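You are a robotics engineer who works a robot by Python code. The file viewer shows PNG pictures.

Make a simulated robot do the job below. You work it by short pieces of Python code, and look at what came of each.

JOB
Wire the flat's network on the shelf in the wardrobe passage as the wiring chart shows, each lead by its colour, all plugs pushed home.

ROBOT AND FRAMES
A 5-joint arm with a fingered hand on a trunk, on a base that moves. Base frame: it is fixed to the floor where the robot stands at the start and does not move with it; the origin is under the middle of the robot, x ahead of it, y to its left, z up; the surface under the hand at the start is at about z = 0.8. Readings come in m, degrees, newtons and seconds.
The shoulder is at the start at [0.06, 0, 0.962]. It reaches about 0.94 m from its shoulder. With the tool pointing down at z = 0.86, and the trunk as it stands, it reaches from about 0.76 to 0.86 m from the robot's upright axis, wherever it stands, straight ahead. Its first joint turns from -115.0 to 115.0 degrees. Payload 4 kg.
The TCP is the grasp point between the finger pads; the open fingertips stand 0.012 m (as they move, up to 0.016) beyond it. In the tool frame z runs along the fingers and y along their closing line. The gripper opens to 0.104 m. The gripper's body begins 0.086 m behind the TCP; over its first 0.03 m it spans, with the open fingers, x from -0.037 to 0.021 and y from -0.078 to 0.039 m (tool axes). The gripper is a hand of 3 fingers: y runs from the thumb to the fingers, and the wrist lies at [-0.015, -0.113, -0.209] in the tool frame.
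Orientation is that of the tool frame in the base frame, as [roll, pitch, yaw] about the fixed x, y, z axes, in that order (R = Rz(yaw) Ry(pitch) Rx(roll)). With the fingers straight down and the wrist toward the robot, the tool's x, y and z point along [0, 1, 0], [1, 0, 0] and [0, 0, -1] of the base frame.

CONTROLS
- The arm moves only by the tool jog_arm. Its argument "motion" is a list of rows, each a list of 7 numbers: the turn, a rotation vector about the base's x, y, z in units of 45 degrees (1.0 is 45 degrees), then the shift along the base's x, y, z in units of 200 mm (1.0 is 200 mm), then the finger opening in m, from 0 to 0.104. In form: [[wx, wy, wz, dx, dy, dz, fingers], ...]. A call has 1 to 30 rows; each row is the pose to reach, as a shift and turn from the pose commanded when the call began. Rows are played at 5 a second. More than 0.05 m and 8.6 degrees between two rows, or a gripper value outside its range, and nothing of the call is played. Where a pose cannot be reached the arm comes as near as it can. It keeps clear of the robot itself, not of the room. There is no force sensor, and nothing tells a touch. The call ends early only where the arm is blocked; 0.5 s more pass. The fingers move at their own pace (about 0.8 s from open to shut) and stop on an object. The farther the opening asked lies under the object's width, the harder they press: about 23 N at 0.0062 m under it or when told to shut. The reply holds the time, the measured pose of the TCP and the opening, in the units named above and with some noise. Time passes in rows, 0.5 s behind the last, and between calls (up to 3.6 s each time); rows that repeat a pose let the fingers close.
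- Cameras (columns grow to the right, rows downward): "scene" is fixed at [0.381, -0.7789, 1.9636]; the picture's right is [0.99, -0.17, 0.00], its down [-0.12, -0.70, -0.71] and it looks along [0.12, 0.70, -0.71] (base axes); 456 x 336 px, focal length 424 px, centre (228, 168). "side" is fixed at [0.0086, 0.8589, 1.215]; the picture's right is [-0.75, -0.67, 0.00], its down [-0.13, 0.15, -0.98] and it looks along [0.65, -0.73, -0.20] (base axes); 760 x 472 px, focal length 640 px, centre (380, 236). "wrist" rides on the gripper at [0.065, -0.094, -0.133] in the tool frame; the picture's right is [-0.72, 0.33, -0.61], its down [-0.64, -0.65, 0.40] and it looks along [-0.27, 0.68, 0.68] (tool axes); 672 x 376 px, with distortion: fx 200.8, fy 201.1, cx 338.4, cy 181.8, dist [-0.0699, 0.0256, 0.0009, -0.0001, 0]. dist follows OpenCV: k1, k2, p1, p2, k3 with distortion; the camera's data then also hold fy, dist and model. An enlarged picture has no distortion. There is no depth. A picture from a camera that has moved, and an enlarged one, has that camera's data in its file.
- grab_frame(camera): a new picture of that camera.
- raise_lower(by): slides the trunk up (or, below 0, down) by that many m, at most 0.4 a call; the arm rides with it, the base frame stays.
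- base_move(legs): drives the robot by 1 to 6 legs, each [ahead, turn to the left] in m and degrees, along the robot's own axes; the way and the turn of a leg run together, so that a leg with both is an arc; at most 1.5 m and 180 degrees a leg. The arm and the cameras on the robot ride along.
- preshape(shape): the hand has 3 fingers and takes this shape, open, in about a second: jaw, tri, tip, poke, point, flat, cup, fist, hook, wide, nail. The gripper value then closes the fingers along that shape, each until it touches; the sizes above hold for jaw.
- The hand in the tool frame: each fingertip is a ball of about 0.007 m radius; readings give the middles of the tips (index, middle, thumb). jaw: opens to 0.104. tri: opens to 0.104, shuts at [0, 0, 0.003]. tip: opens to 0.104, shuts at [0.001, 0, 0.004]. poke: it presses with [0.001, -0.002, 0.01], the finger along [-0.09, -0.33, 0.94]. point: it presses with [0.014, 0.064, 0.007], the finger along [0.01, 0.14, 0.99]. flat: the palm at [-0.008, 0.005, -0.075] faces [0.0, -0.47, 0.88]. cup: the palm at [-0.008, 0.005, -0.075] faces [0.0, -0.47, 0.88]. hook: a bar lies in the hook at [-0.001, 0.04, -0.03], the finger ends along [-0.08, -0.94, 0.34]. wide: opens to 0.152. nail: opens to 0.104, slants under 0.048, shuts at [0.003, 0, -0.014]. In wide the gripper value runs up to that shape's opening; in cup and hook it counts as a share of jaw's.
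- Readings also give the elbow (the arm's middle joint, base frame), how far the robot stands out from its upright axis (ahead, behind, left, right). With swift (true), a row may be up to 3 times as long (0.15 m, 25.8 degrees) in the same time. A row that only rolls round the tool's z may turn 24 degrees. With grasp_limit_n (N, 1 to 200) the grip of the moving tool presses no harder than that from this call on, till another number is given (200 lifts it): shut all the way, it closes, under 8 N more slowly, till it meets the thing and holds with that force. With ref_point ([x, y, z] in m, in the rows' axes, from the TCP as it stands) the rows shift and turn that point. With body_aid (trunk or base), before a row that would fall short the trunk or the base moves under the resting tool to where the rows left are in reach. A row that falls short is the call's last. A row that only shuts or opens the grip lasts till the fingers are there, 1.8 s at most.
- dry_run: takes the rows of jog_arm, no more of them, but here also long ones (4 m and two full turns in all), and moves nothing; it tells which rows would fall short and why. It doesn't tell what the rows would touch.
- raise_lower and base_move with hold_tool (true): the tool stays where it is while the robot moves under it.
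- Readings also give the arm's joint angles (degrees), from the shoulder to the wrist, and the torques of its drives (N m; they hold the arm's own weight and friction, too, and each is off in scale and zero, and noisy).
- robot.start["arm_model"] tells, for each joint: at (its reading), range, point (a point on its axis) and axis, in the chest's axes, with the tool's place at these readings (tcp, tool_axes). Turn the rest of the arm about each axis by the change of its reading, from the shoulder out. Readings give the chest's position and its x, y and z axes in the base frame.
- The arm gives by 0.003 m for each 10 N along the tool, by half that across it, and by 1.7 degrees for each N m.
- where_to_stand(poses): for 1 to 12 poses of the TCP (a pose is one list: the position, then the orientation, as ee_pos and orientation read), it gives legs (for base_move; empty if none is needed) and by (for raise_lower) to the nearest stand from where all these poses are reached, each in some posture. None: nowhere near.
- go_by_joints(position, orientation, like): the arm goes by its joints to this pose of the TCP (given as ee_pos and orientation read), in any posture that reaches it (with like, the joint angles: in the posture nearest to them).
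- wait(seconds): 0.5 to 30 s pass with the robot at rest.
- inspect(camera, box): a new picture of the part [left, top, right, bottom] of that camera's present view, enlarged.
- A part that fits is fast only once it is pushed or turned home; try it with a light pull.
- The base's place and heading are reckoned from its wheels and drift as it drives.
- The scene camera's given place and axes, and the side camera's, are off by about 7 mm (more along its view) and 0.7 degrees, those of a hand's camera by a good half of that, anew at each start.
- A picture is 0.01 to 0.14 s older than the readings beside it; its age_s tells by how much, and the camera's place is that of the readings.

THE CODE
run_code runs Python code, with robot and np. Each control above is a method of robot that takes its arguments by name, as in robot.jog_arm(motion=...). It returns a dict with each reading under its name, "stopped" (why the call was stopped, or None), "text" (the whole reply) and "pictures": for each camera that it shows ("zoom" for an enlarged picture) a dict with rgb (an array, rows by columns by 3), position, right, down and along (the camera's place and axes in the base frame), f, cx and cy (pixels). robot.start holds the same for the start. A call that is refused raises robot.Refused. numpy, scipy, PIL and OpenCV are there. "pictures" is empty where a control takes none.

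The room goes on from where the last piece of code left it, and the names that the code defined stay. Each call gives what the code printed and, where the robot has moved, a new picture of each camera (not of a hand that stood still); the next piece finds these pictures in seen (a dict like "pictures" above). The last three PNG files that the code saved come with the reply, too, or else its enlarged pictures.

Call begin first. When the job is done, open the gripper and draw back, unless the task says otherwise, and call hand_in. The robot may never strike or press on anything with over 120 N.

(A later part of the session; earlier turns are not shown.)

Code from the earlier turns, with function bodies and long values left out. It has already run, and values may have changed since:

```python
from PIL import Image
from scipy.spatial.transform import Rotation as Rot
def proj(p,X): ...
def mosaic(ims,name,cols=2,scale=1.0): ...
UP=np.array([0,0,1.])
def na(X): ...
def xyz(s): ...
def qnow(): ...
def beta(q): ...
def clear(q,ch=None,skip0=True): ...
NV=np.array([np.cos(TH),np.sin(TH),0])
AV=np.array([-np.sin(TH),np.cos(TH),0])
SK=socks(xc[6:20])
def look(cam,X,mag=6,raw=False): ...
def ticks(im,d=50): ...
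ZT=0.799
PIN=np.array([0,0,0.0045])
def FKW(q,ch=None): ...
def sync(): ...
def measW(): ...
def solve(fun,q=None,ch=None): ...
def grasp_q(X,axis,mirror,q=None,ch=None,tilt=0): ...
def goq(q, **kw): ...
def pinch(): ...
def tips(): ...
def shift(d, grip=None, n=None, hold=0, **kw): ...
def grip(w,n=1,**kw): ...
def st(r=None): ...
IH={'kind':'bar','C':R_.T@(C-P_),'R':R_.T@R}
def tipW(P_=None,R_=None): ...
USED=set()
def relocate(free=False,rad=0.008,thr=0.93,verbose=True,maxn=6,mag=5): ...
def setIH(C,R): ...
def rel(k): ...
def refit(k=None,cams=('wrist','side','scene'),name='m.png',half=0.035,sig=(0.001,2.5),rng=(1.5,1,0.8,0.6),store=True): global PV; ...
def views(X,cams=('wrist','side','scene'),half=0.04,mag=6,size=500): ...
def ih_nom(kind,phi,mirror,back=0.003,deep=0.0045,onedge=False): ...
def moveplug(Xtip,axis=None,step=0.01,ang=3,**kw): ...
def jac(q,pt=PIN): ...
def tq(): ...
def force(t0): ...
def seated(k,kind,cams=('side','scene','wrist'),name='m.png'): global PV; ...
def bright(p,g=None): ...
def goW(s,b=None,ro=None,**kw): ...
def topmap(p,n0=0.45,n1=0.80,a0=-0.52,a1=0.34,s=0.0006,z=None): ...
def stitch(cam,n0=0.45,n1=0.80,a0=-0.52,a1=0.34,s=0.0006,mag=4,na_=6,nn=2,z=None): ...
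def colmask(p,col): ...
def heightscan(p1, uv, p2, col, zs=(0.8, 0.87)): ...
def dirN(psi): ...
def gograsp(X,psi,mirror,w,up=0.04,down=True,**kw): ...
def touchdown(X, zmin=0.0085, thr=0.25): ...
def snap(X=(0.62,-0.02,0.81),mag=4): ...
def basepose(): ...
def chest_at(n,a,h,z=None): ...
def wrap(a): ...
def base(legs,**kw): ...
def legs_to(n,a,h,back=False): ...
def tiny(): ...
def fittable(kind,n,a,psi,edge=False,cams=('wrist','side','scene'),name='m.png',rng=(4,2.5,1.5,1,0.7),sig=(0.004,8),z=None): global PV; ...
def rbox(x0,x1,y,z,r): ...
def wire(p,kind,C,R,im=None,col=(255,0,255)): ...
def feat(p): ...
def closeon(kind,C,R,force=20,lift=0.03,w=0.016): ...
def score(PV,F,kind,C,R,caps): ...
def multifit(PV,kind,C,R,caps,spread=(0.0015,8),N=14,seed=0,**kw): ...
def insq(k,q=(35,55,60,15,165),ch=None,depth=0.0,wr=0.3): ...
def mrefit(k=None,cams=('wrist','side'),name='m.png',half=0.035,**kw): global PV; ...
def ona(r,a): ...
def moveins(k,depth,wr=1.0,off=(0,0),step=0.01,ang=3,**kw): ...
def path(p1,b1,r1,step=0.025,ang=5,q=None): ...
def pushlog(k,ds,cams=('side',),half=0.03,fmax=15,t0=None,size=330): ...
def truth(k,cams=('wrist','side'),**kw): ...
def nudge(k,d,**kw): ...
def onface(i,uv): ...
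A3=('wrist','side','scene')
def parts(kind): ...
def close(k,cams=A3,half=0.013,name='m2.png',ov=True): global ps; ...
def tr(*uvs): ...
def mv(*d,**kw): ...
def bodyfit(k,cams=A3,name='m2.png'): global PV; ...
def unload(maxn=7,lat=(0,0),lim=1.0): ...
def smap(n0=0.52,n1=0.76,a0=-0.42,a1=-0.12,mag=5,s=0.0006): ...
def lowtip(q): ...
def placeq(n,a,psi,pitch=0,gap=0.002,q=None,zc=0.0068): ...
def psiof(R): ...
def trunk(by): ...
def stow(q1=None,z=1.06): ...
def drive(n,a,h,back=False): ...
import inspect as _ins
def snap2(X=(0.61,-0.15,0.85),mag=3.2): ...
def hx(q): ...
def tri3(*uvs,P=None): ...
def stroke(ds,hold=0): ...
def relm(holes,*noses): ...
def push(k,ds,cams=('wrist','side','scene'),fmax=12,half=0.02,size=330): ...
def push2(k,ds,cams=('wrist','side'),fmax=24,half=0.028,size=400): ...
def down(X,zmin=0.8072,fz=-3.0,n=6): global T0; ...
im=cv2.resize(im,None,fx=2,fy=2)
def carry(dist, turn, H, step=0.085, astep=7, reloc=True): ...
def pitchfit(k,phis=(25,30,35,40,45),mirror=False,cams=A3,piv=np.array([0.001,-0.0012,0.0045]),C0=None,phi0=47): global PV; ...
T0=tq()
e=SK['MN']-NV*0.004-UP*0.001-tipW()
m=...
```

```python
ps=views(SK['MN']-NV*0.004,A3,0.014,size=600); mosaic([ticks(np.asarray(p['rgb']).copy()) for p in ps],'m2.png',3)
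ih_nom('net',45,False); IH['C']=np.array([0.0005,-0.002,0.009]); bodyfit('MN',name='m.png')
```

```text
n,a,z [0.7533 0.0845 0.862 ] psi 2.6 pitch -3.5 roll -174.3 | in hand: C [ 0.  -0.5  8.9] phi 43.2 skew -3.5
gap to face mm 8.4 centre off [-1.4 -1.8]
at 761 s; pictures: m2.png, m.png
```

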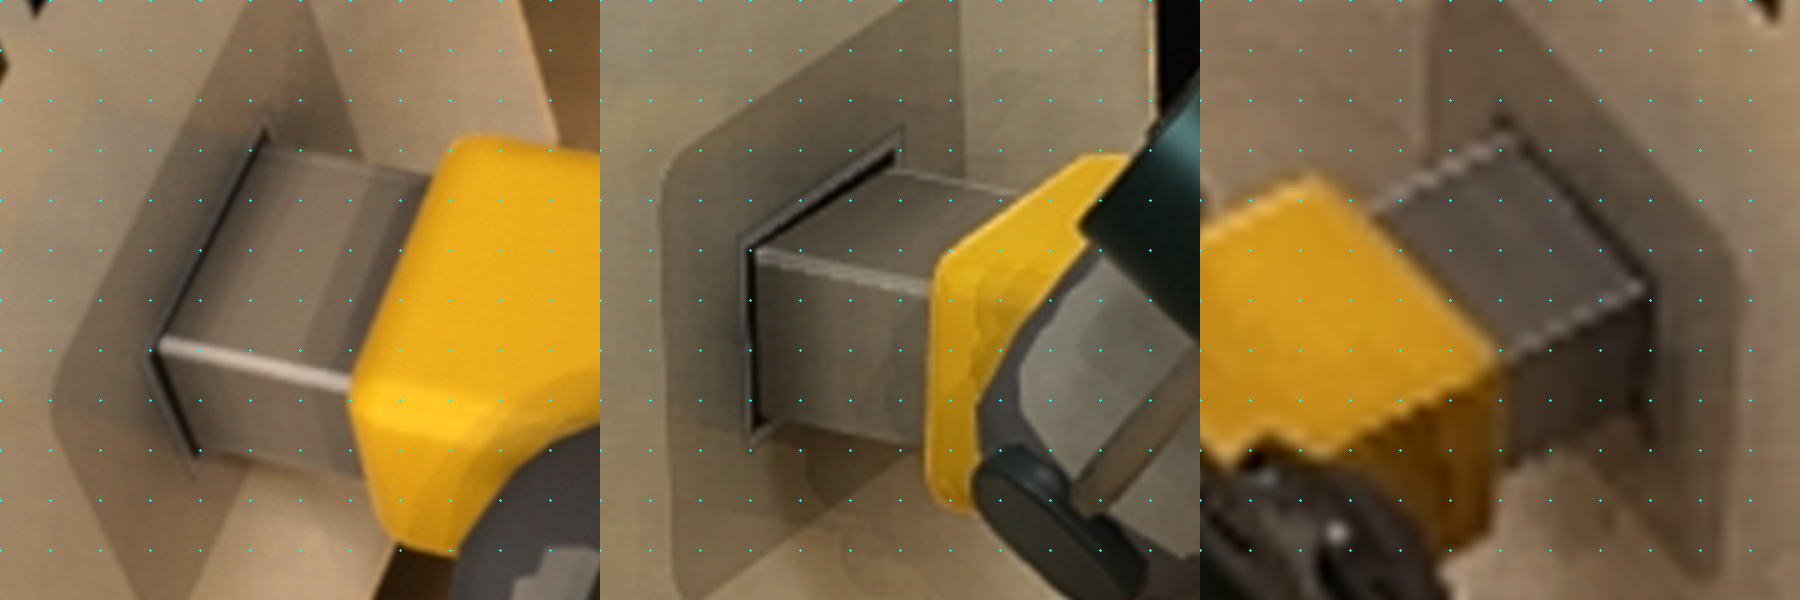

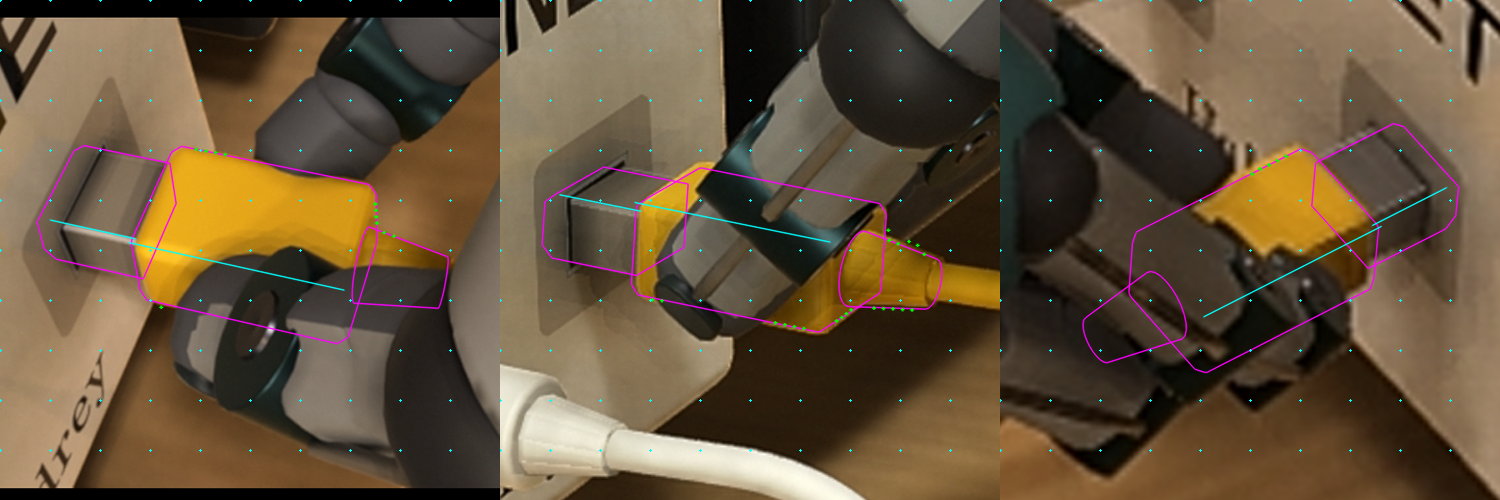

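```python
def twist(droll,dyaw=0,d=(0,0,0)):
    # turn the closing line about N (roll) and UP (yaw), pinch point kept; pitch is left to the pivot in the pinch
    sync(); P_,R_=FKW(qnow()); X=P_+R_@PIN+xyz(np.array(d)/1000); y=Rot.from_rotvec(UP*np.radians(dyaw)).as_matrix()@Rot.from_rotvec(NV*np.radians(droll)).as_matrix()@R_[:,1]
    q,e=solve(lambda p,R:np.r_[(p+R@PIN-X)*1000,(R[:,1]-y)*57]); dR=na(Rot.from_matrix(FKW(q)[1]@R_.T).as_rotvec(degrees=True)); print('turn (n,a,z)',np.round(dR,1),'err',round(np.linalg.norm(e),2))
    goq(q,step=0.002,ang=1.5,mincl=-0.006); sync()
print(np.round(na(measW()[1][:,1]),3))
twist(-4,-1,(-0.5,1.0,1.2)); print(np.round(force(T0),1))
push2('MN',[(2,0,0),(2,0,0),(2,0,0),(2,0,0)],fmax=15,half=0.026)
```

```text
[-0.013 -0.998 -0.063]
turn (n,a,z) [-4.1 -6.9 -1.2] err 0.0
[ 4.4 -1.9  0.9]
[-22.   -0.2   0.7] F [ 7.9 -0.7  1.2] w 0.012
[-19.9  -0.8   2. ] F [12.  -1.5 -0.2] w 0.012
[-19.4  -2.7   2.9] F [16.  -3.3 -1.8] w 0.012
at 765 s; pictures: scene, wrist, side, m.png
```

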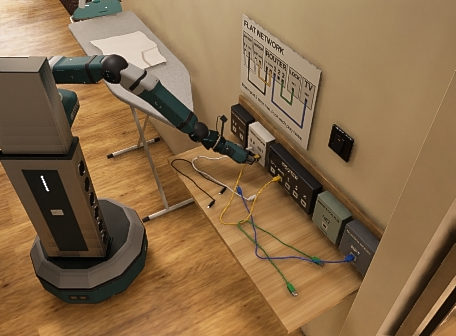

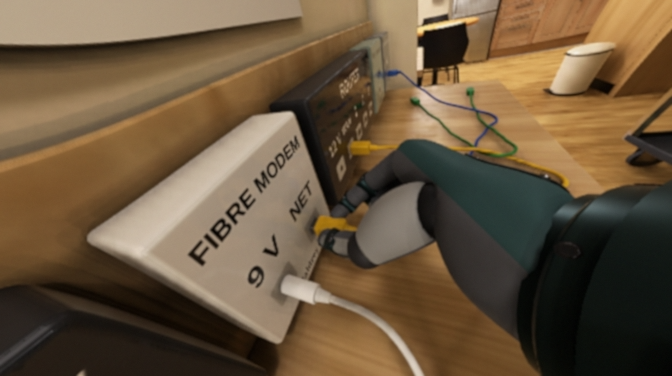

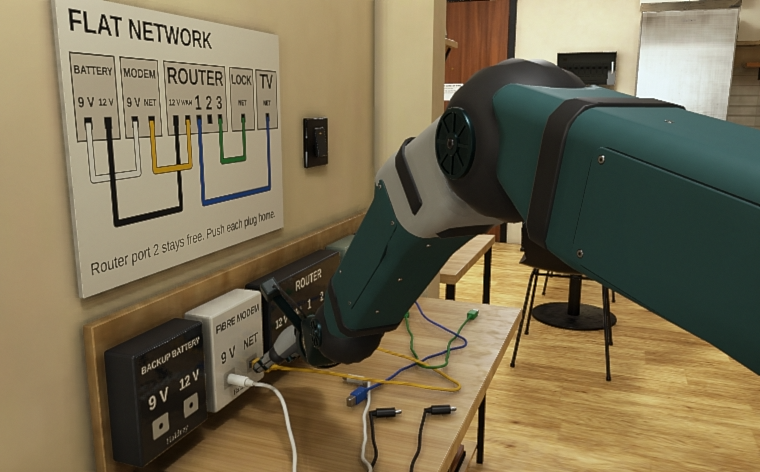

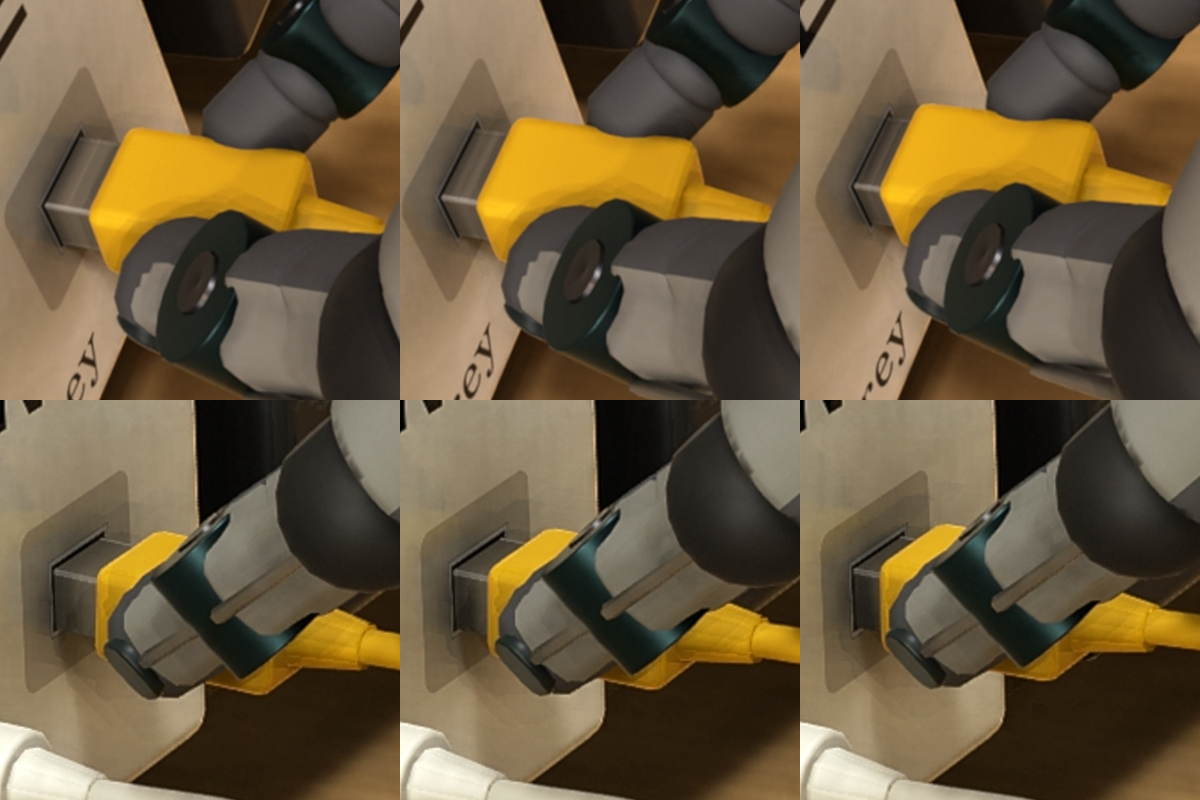

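```python
push2('MN',[(1,1.5,0),(1.5,0.5,0),(1.5,0,0),(1.5,0,0)],fmax=19,half=0.026)
```

```text
[-19.4  -1.4   1.5] F [13.6  0.4  0. ] w 0.012
[-18.2  -1.6   1.9] F [15.2  1.2 -0.1] w 0.012
[-17.   -0.9   3.5] F [15.8 -1.1 -1.7] w 0.012
[-14.7  -0.3   3.2] F [14.   1.7 -0.3] w 0.012
at 767 s; pictures: scene, wrist, side, m.png
```

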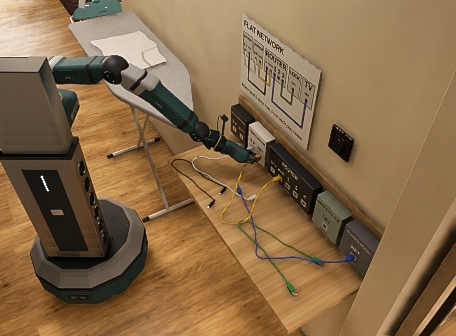

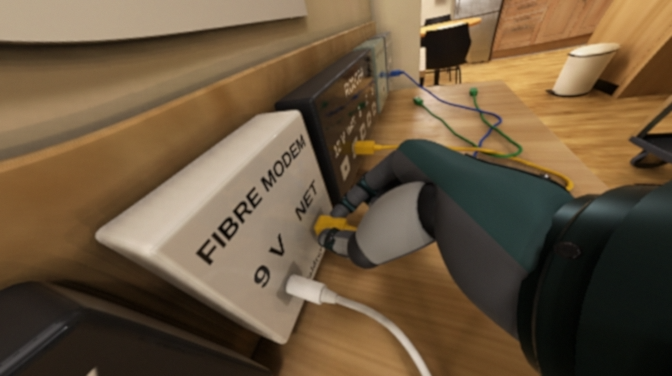

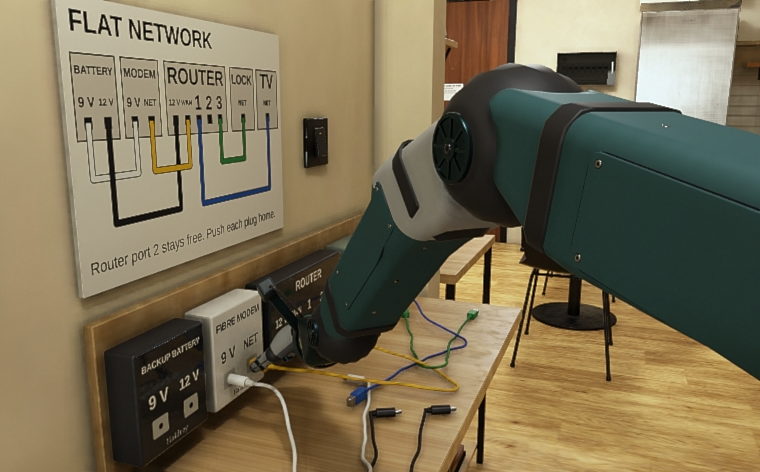

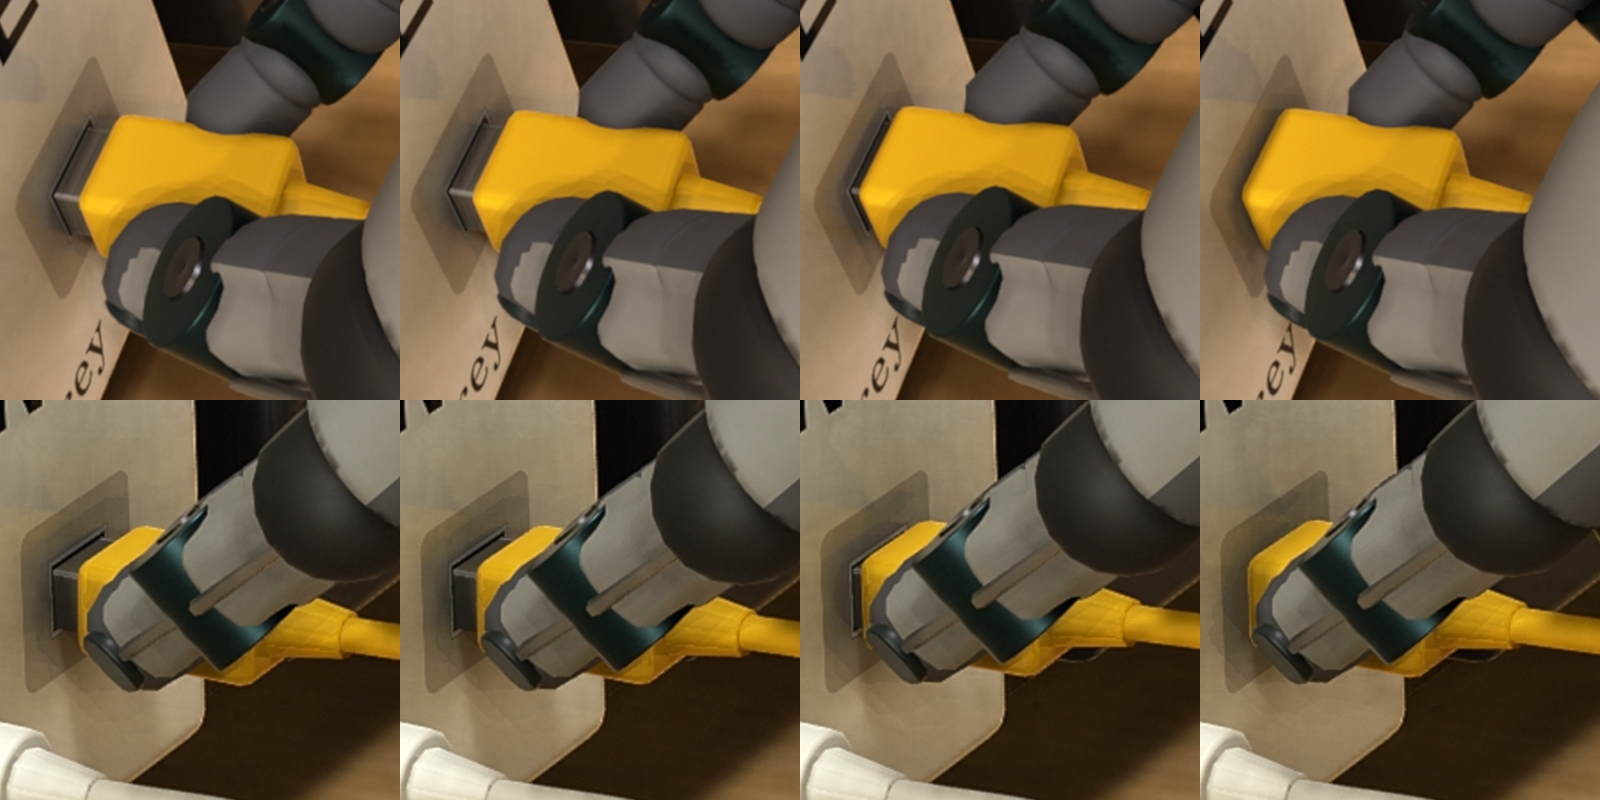

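```python
push2('MN',[(1.2,0,0),(1.2,0,0),(1.2,0,0)],fmax=18.5,half=0.026)
unload(); grip(0.026,3); P_,R_=measW(); shift(-R_[:,2]*0.02+UP*0.012,n=3)
ims=[views(SK[k]-NV*0.004,('side',),0.014,size=500)[0]['rgb'] for k in ('MN','M9')]+[views(SK[k]-NV*0.004,('wrist',),0.014,size=500)[0]['rgb'] for k in ('MN','M9')]
mosaic(ims,'m2.png',4)
```

```text
[-14.4  -0.2   3.2] F [16.6  2.2 -1.5] w 0.012
[-14.1   0.    3.1] F [17.6  4.3 -1.4] w 0.012
[-14.   -0.    3.1] F [17.1  4.1 -1.4] w 0.012
unloaded [-2.1  3.9  1.7]
at 772 s; pictures: scene, wrist, side, m.png, m2.png
```

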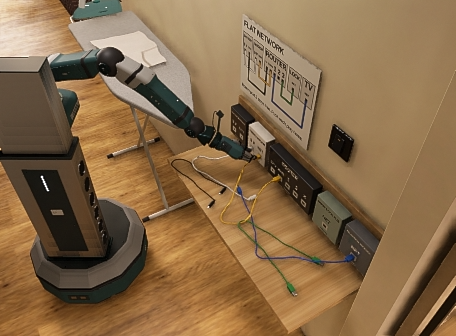

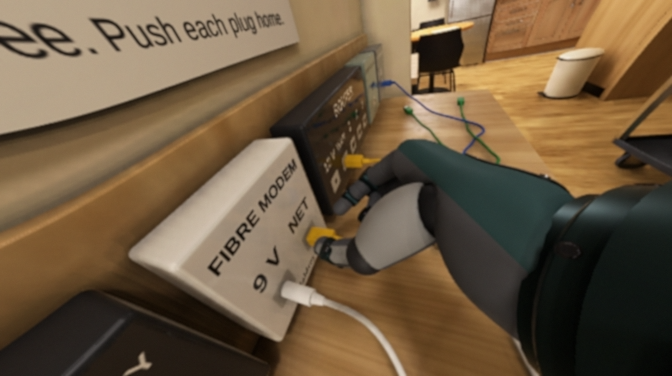

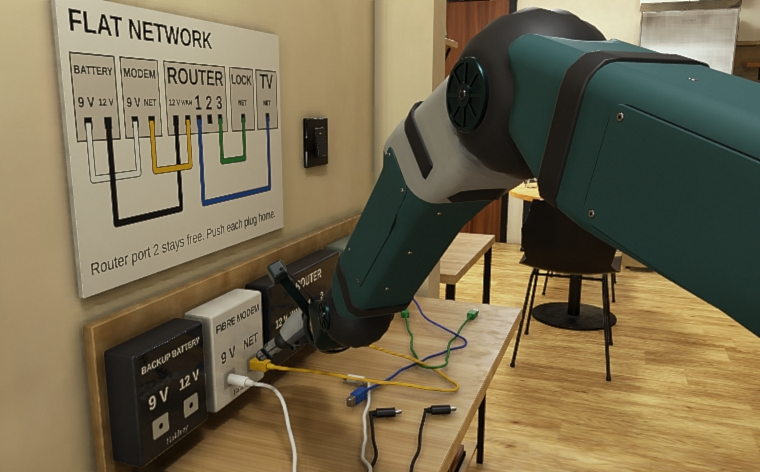

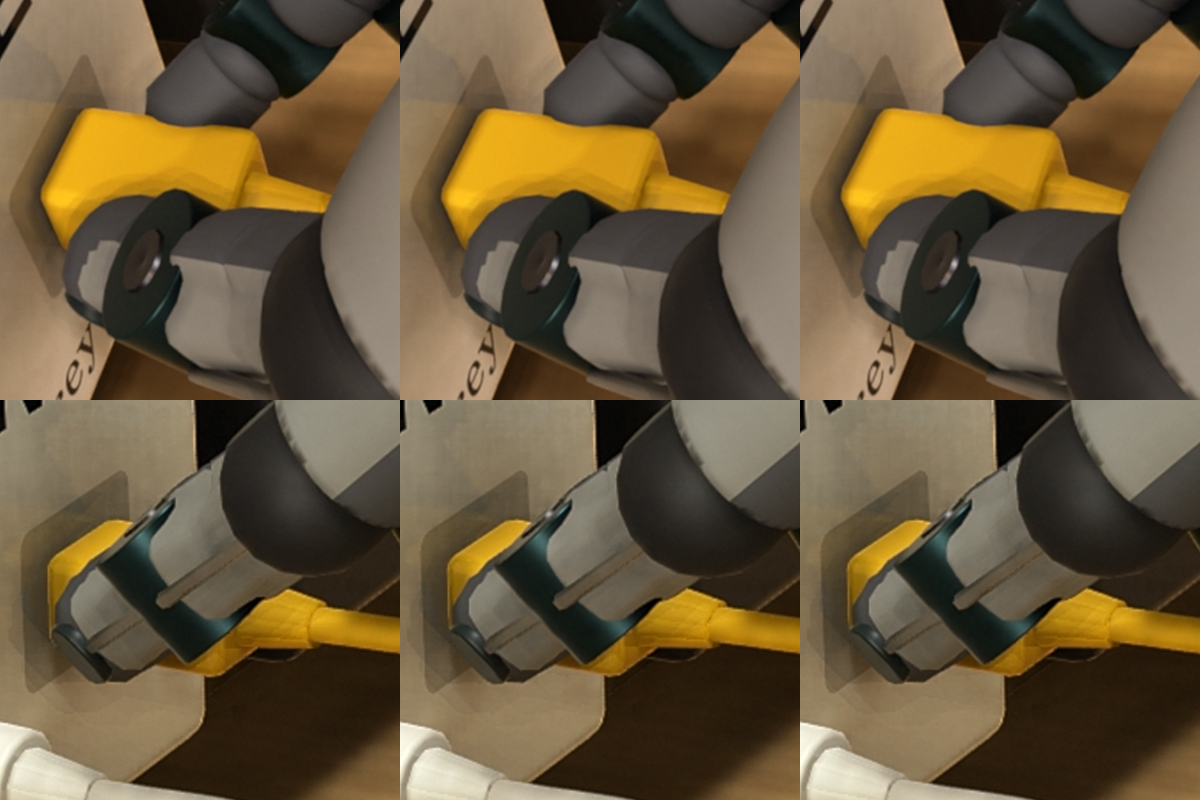

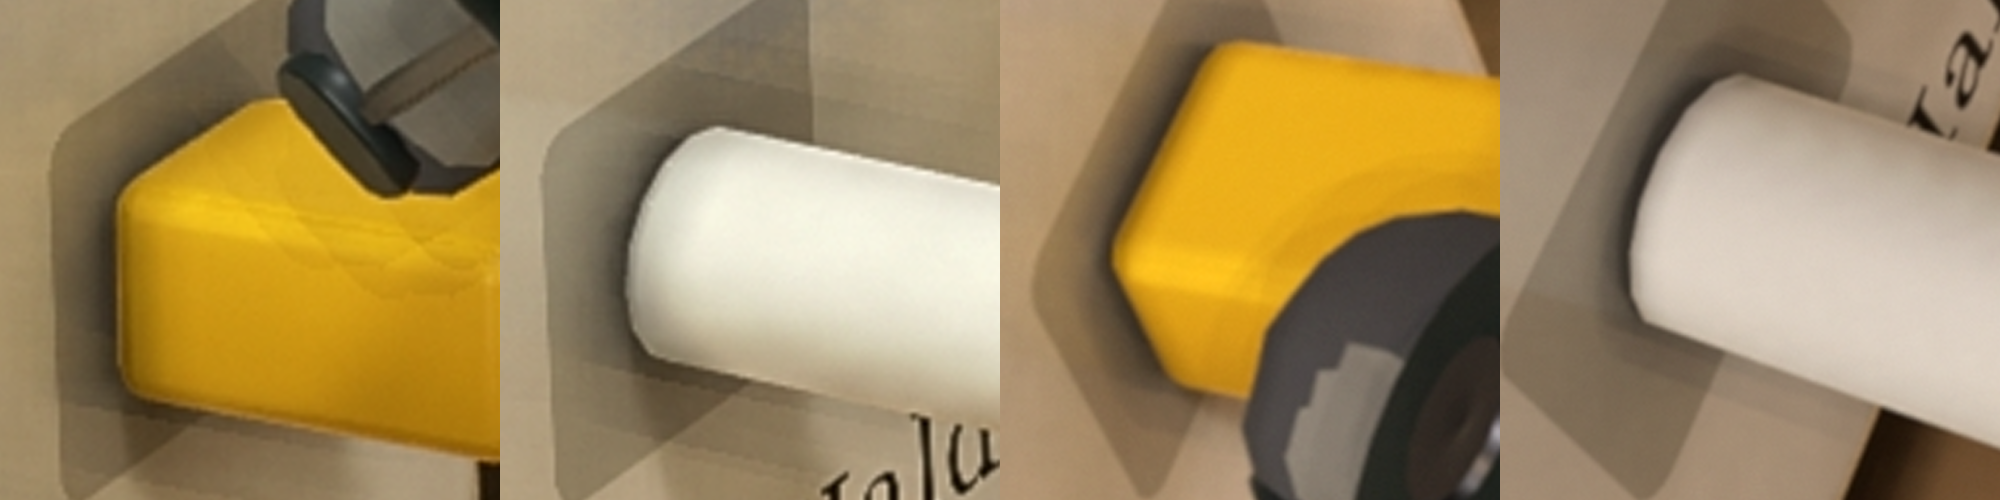

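```python
USED.add('MN')
shift(UP*0.07-NV*0.03,n=4)
goW((0.62,0.02,1.02),65,10)
relocate(thr=0.86)
im=stitch('wrist'); Image.fromarray(im).save('map.png')
im=stitch('scene',mag=5); Image.fromarray(im).save('m2.png')
```

```text
Traceback (most recent call last):
  File "code196", line 3, in <module>
    goW((0.62,0.02,1.02),65,10)
    ~~~^^^^^^^^^^^^^^^^^^^^^^^^
  File "code48", line 5, in goW
    r=go(toO(xyz(s)),b,ro,**kw); sync(); return r
  File "code10", line 47, in go
    return playq(path(np.asarray(p1,float)-off,b1,r1,step,ang),grip,**kw)
                 ~~~~^^^^^^^^^^^^^^^^^^^^^^^^^^^^^^^^^^^^^^^^^
  File "code70", line 6, in path
    if e>1e-4: raise Exception('unreachable %s %s'%(qe,e))
               ^^^^^^^^^^^^^^^^^^^^^^^^^^^^^^^^^^^^^^^^^^^
Exception: unreachable [112.      72.819   12.2939  69.8928  10.    ] 0.033314241815573395
at 773 s; pictures: scene, wrist, side
```

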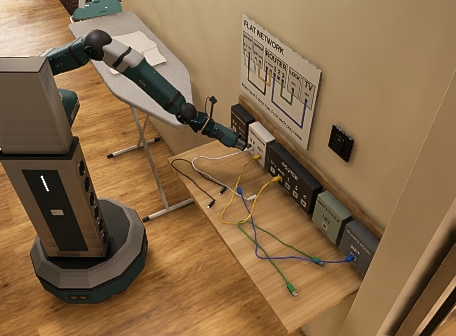

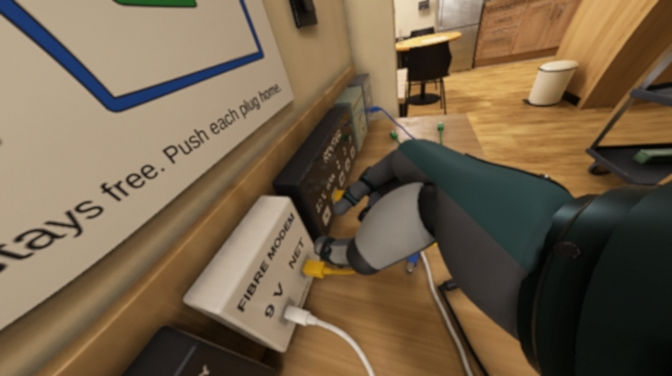

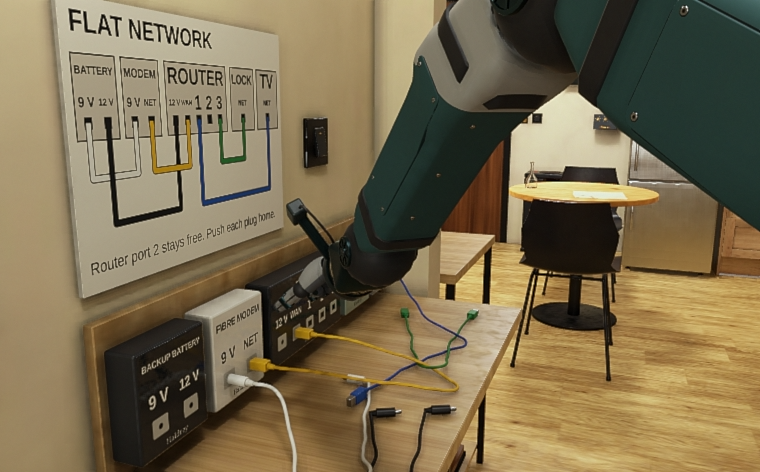

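```python
shift(UP*0.05-NV*0.06+AV*0.05,n=5)
stow(100)
drive(0.15,0.2,45,back=True)
goW((0.60,-0.02,1.02),72,-10)
relocate(thr=0.86,free=True,rad=0.02,mag=3.5); relocate(thr=0.86); print(basepose())
im=stitch('wrist'); Image.fromarray(im).save('map.png')
goW((0.58,-0.22,1.02),72,-20)
im=stitch('wrist'); Image.fromarray(im).save('m2.png')
```

```text
[[  0.    35.97]
 [ -0.39   0.  ]
 [  0.   -50.75]]
base [ 0.152  0.201 46.027] dt 6.4  []
reloc ['R12', 'R1', 'R2', 'R3'] d(n,a,z) mm [-1.1 -3.9 -1.2] rot [ 0.06  0.04 -0.14] res mm 0.04
reloc ['R12', 'R1', 'R2', 'R3'] d(n,a,z) mm [-0.1  0.   0. ] rot [-0.03 -0.01  0.02] res mm 0.06
[ 0.1507  0.1984 45.9711]
at 789 s; pictures: scene, wrist, side, map.png, m2.png
```

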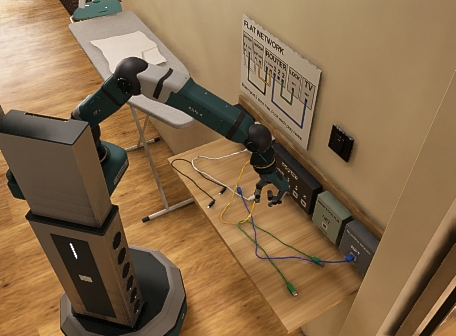

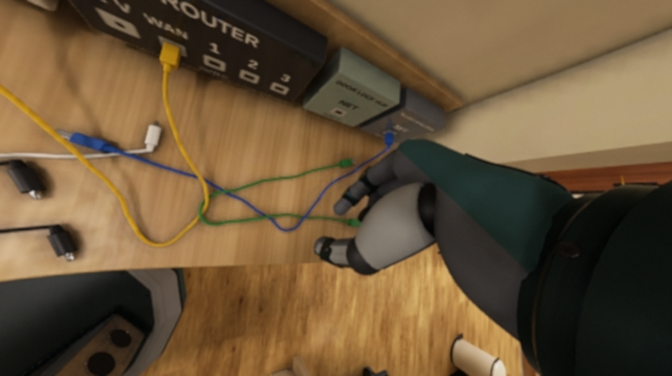

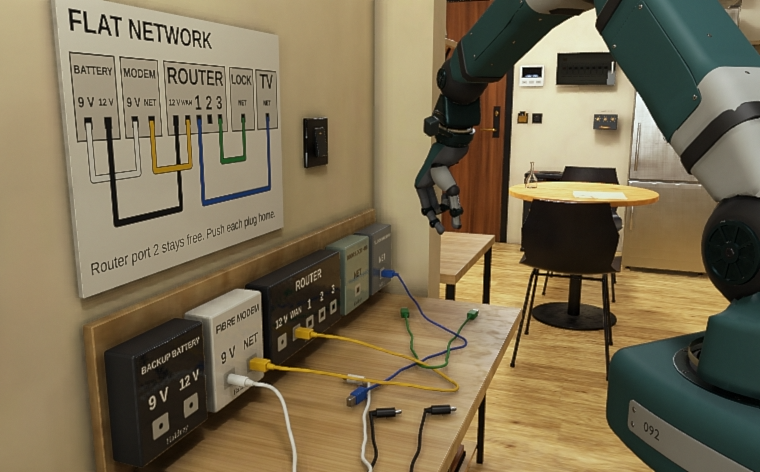

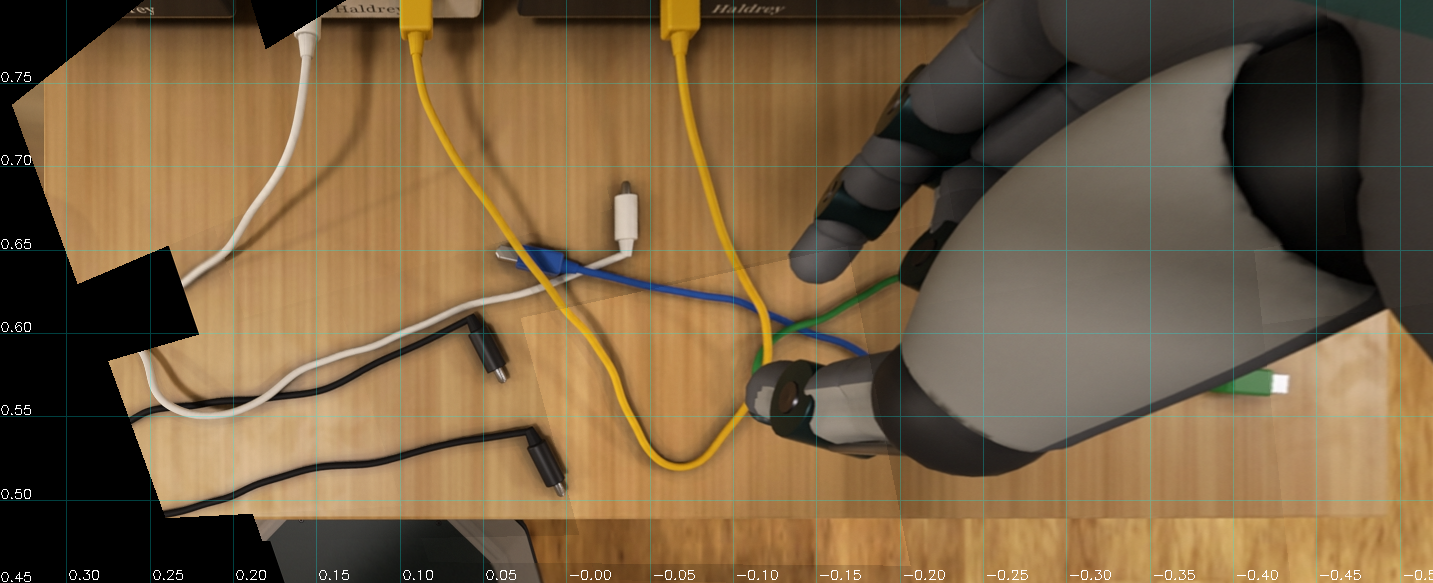

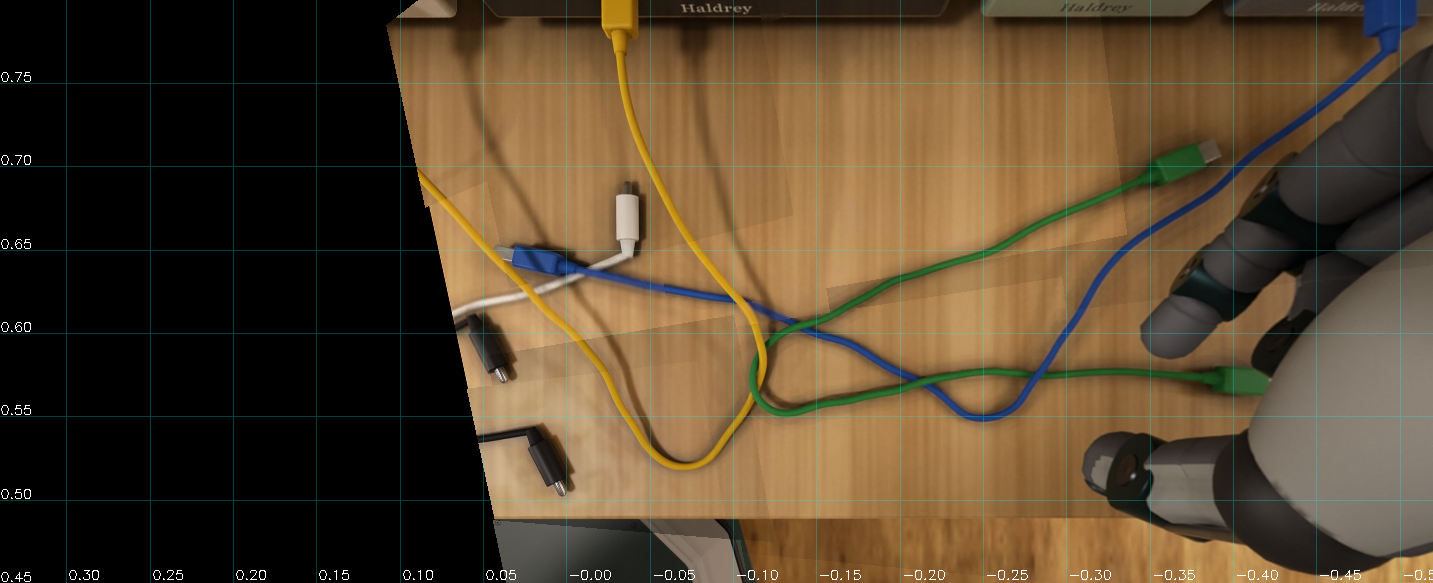

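```python
goW((0.56,-0.21,0.93),65,-15); relocate(thr=0.86)
X=xyz((0.57,-0.17,0.805))
ps=views(X,A3,0.085,mag=4,size=660); mosaic([ticks(np.asarray(p['rgb']).copy()) for p in ps],'m.png',3)
p1=look('wrist',X,3.5); p2=look('side',X,6); m=colmask(p1,'green')
for a in (-0.115,-0.125,-0.14,-0.16,-0.18,-0.2,-0.22,-0.24):
    ns=np.arange(0.54,0.585,0.0003); uv=[proj(p1,xyz((n,a,ZT+0.005))) for n in ns]
    on=[(n,u) for n,u in zip(ns,uv) if 0<=u[1]<m.shape[0] and 0<=u[0]<m.shape[1] and m[int(u[1]),int(u[0])]]
    if on:
        n,u=on[len(on)//2]; print(a,round(n,4),len(on),heightscan(p1,u,p2,'green',(0.795,0.825)))
```

```text
reloc ['R2', 'R3', 'LK'] d(n,a,z) mm [-1.   1.2  0.1] rot [ 0.09  0.04 -0.08] res mm 0.08
-0.115 0.561 24 [(array([ 0.561 , -0.1148,  0.81  ]), 9)]
-0.125 0.5535 15 [(array([ 0.5537, -0.1245,  0.8105]), 11)]
-0.14 0.5544 16 [(array([ 0.5546, -0.139 ,  0.8117]), 32)]
-0.16 0.5595 14 [(array([ 0.5595, -0.1601,  0.8037]), 34)]
-0.18 0.5631 14 [(array([ 0.5631, -0.1783,  0.8099]), 50)]
-0.2 0.567 14 [(array([ 0.5669, -0.1988,  0.8072]), 50)]
-0.22 0.573 16 [(array([ 0.5731, -0.2209,  0.802 ]), 29)]
-0.24 0.5763 11 [(array([ 0.5765, -0.2418,  0.8005]), 23)]
at 790 s; pictures: scene, wrist, side, m.png
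```

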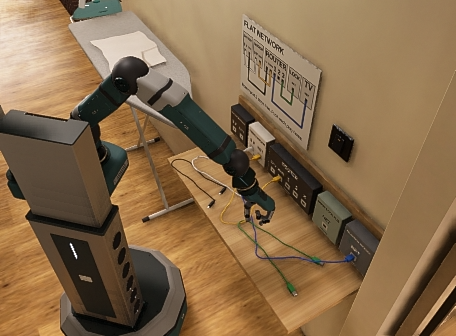

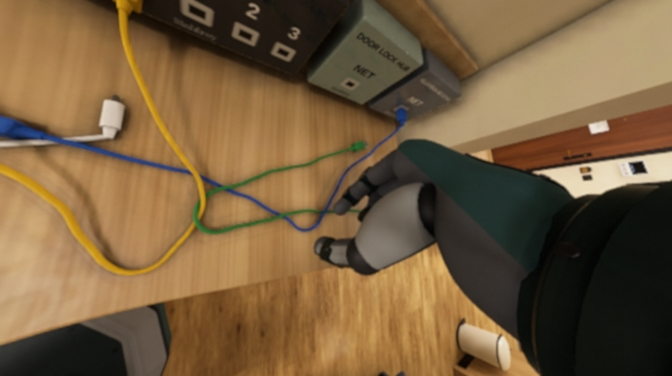

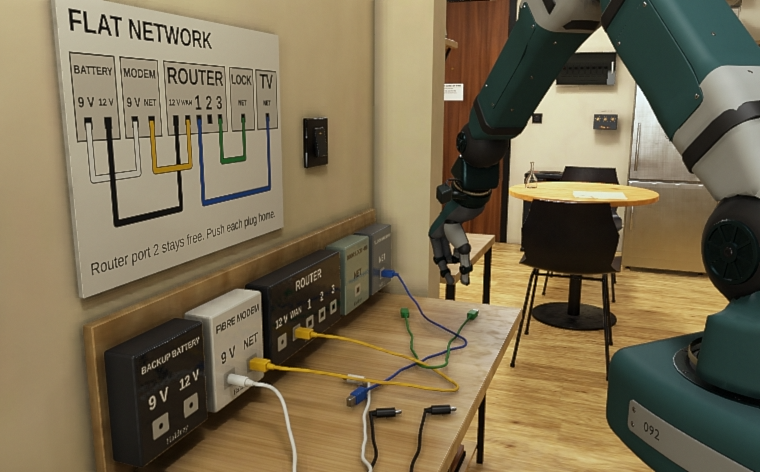

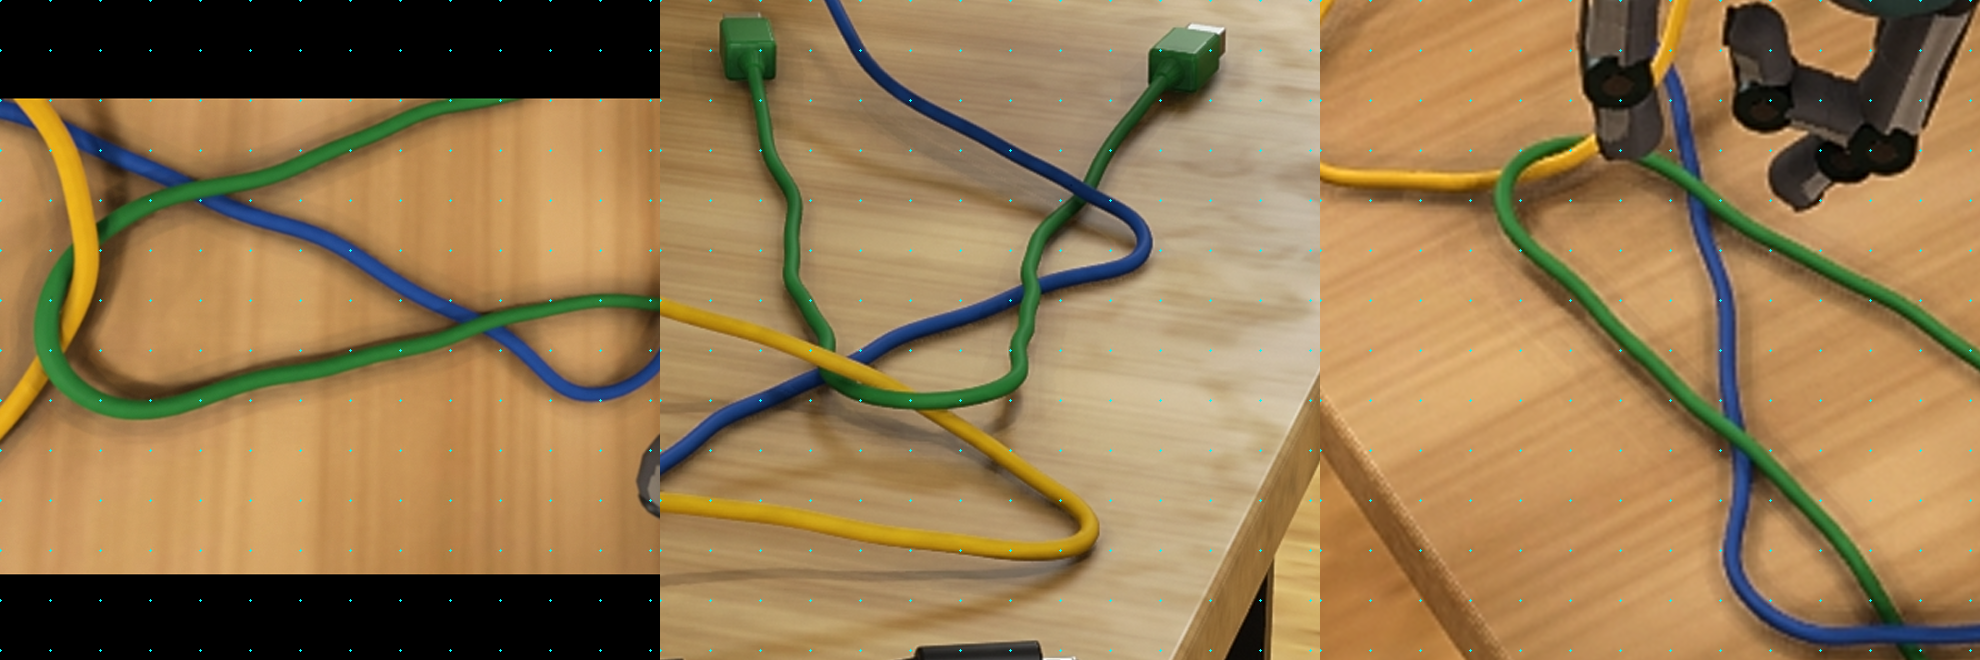

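```python
import inspect as _i2
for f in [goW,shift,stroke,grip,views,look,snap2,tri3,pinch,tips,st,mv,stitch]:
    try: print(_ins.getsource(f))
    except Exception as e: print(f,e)
st()
```

```text
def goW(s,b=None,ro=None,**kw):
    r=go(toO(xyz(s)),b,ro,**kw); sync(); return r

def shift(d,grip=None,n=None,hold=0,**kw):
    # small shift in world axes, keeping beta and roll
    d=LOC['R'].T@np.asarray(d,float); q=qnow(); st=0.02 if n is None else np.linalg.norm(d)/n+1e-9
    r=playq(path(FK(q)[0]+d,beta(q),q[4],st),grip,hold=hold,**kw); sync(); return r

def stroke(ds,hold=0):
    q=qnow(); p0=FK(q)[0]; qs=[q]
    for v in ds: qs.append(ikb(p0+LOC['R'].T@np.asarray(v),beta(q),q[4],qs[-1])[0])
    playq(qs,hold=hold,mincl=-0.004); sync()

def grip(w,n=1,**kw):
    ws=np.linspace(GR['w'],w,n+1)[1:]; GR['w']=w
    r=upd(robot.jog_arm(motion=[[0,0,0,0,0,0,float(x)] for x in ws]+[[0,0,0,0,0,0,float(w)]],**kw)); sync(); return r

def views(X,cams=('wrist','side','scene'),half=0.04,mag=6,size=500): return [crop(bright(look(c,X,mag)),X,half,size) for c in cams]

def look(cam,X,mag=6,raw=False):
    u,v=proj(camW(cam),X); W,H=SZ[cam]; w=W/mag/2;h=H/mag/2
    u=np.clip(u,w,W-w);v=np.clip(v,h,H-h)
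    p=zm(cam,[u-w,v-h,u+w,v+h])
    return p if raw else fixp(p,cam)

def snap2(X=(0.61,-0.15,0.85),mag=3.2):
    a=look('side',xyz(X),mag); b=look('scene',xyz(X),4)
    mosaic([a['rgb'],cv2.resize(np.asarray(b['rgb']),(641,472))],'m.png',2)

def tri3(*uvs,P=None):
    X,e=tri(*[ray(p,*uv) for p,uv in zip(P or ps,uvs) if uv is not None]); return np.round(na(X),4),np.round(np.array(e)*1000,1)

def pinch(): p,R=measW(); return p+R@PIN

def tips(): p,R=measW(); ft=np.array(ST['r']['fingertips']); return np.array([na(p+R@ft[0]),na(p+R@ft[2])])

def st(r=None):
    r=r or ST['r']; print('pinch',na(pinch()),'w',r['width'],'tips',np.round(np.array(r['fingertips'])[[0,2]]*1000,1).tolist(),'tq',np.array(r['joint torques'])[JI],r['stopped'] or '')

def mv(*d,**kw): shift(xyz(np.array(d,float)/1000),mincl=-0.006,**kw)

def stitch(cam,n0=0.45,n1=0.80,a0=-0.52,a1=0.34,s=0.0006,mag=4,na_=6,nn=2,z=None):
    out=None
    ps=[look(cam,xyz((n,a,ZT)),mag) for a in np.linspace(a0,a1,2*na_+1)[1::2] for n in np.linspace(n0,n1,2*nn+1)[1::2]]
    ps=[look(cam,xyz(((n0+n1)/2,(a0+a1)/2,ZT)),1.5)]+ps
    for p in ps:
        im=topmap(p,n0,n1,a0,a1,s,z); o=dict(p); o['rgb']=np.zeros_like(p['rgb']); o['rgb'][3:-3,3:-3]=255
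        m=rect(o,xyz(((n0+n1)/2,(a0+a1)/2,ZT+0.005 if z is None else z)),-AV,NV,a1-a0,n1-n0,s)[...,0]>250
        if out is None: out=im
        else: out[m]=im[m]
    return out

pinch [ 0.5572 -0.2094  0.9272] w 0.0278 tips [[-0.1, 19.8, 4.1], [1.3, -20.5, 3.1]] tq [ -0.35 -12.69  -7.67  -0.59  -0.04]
at 790 s; pictures: none, as the robot has not moved
```

```python
im=stitch('wrist'); 
from PIL import Image
Image.fromarray(np.asarray(im)).save('top.png')
snap2()
```

```text
at 790 s; pictures: top.png, m.png
```

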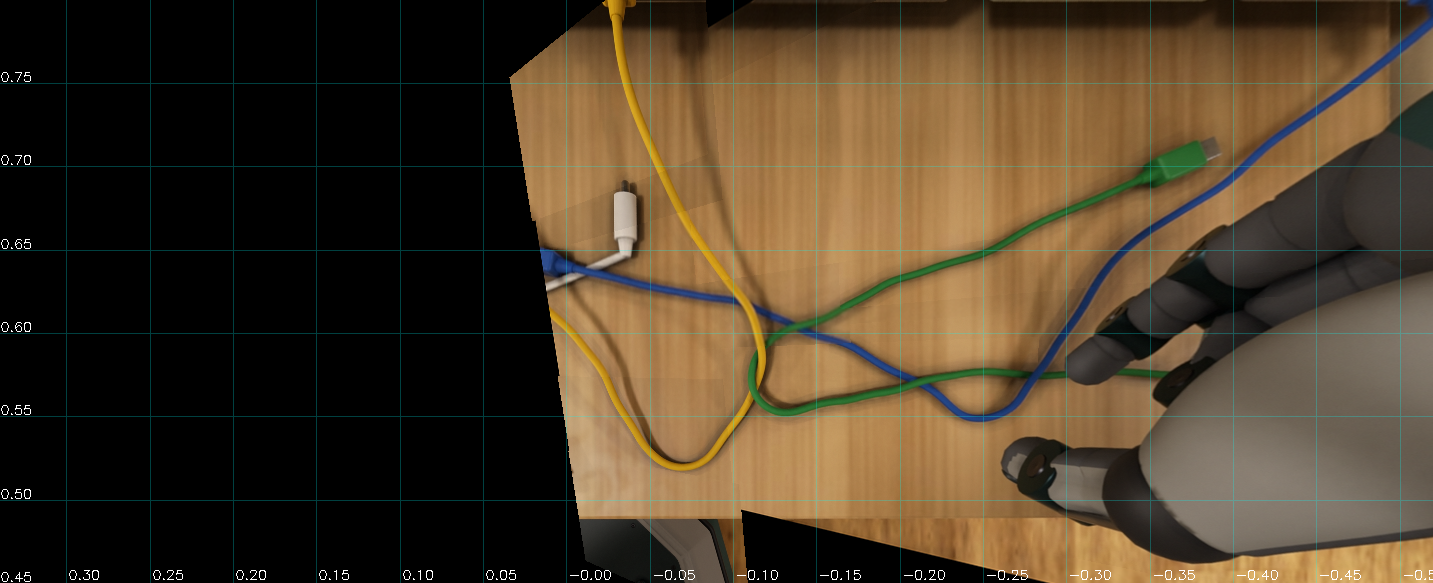

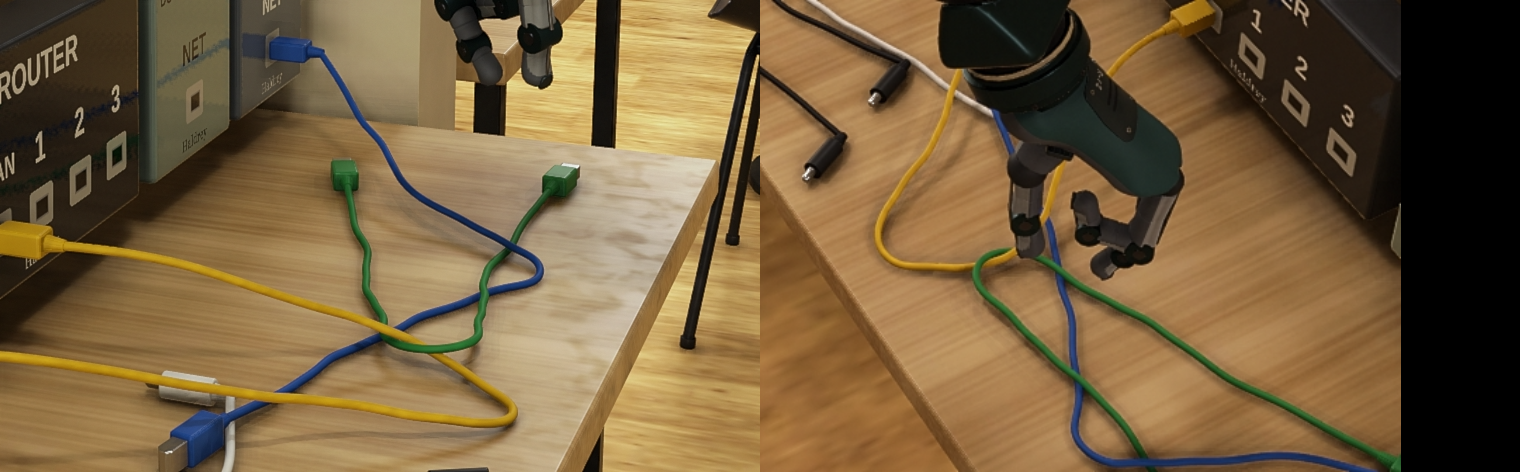

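```python
print(qnow(),basepose(),PIN)
```

```text
[ 97.5  34.8  96.5  23.4 -15.3] [ 0.1504  0.2018 45.8932] [0.     0.     0.0045]
at 790 s; pictures: none, as the robot has not moved
```

```python
X=xyz((0.5548,-0.137,0.8095))
for psi in(-80,-90,-100,-110):
  for m in (True,False):
    q,phi,e=grasp_q(X,dirN(psi),m); print(psi,m,q.round(1),'phi %.1f e %.2f beta %.0f'%(phi,e,beta(q)),clear(q))
```

```text
-80 True [ 88.4  63.9 126.9 -91.  -82.6] phi 77.6 e 0.00 beta 10 (np.float64(0.0041), 'h5', 'shelf')
-80 False [ 95.4  86.1  27.  115.  112.9] phi -43.1 e 14.70 beta 138 (np.float64(0.0214), 'h1', 'shelf')
-90 True [ 89.6  46.  128.1 -50.1 -59.6] phi 45.6 e 0.00 beta 34 (np.float64(0.0262), 'h1', 'shelf')
-90 False [ 95.   85.4  28.1 115.  120.7] phi -40.1 e 7.55 beta 139 (np.float64(0.0258), 'h1', 'shelf')
-100 True [ 90.5  42.2 124.1 -33.2 -45.2] phi 31.1 e 0.00 beta 43 (np.float64(0.0324), 'h1', 'shelf')
-100 False [ 94.4  84.8  29.  115.  129.8] phi -35.4 e 0.84 beta 139 (np.float64(0.0305), 'h1', 'shelf')
-110 True [ 91.5  41.1 121.  -24.  -32.5] phi 20.9 e 0.00 beta 48 (np.float64(0.0355), 'h1', 'shelf')
-110 False [ 93.3  73.9  47.9 100.8 144.9] phi -23.0 e 0.00 beta 133 (np.float64(0.035), 'h1', 'shelf')
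at 790 s; pictures: none, as the robot has not moved
```

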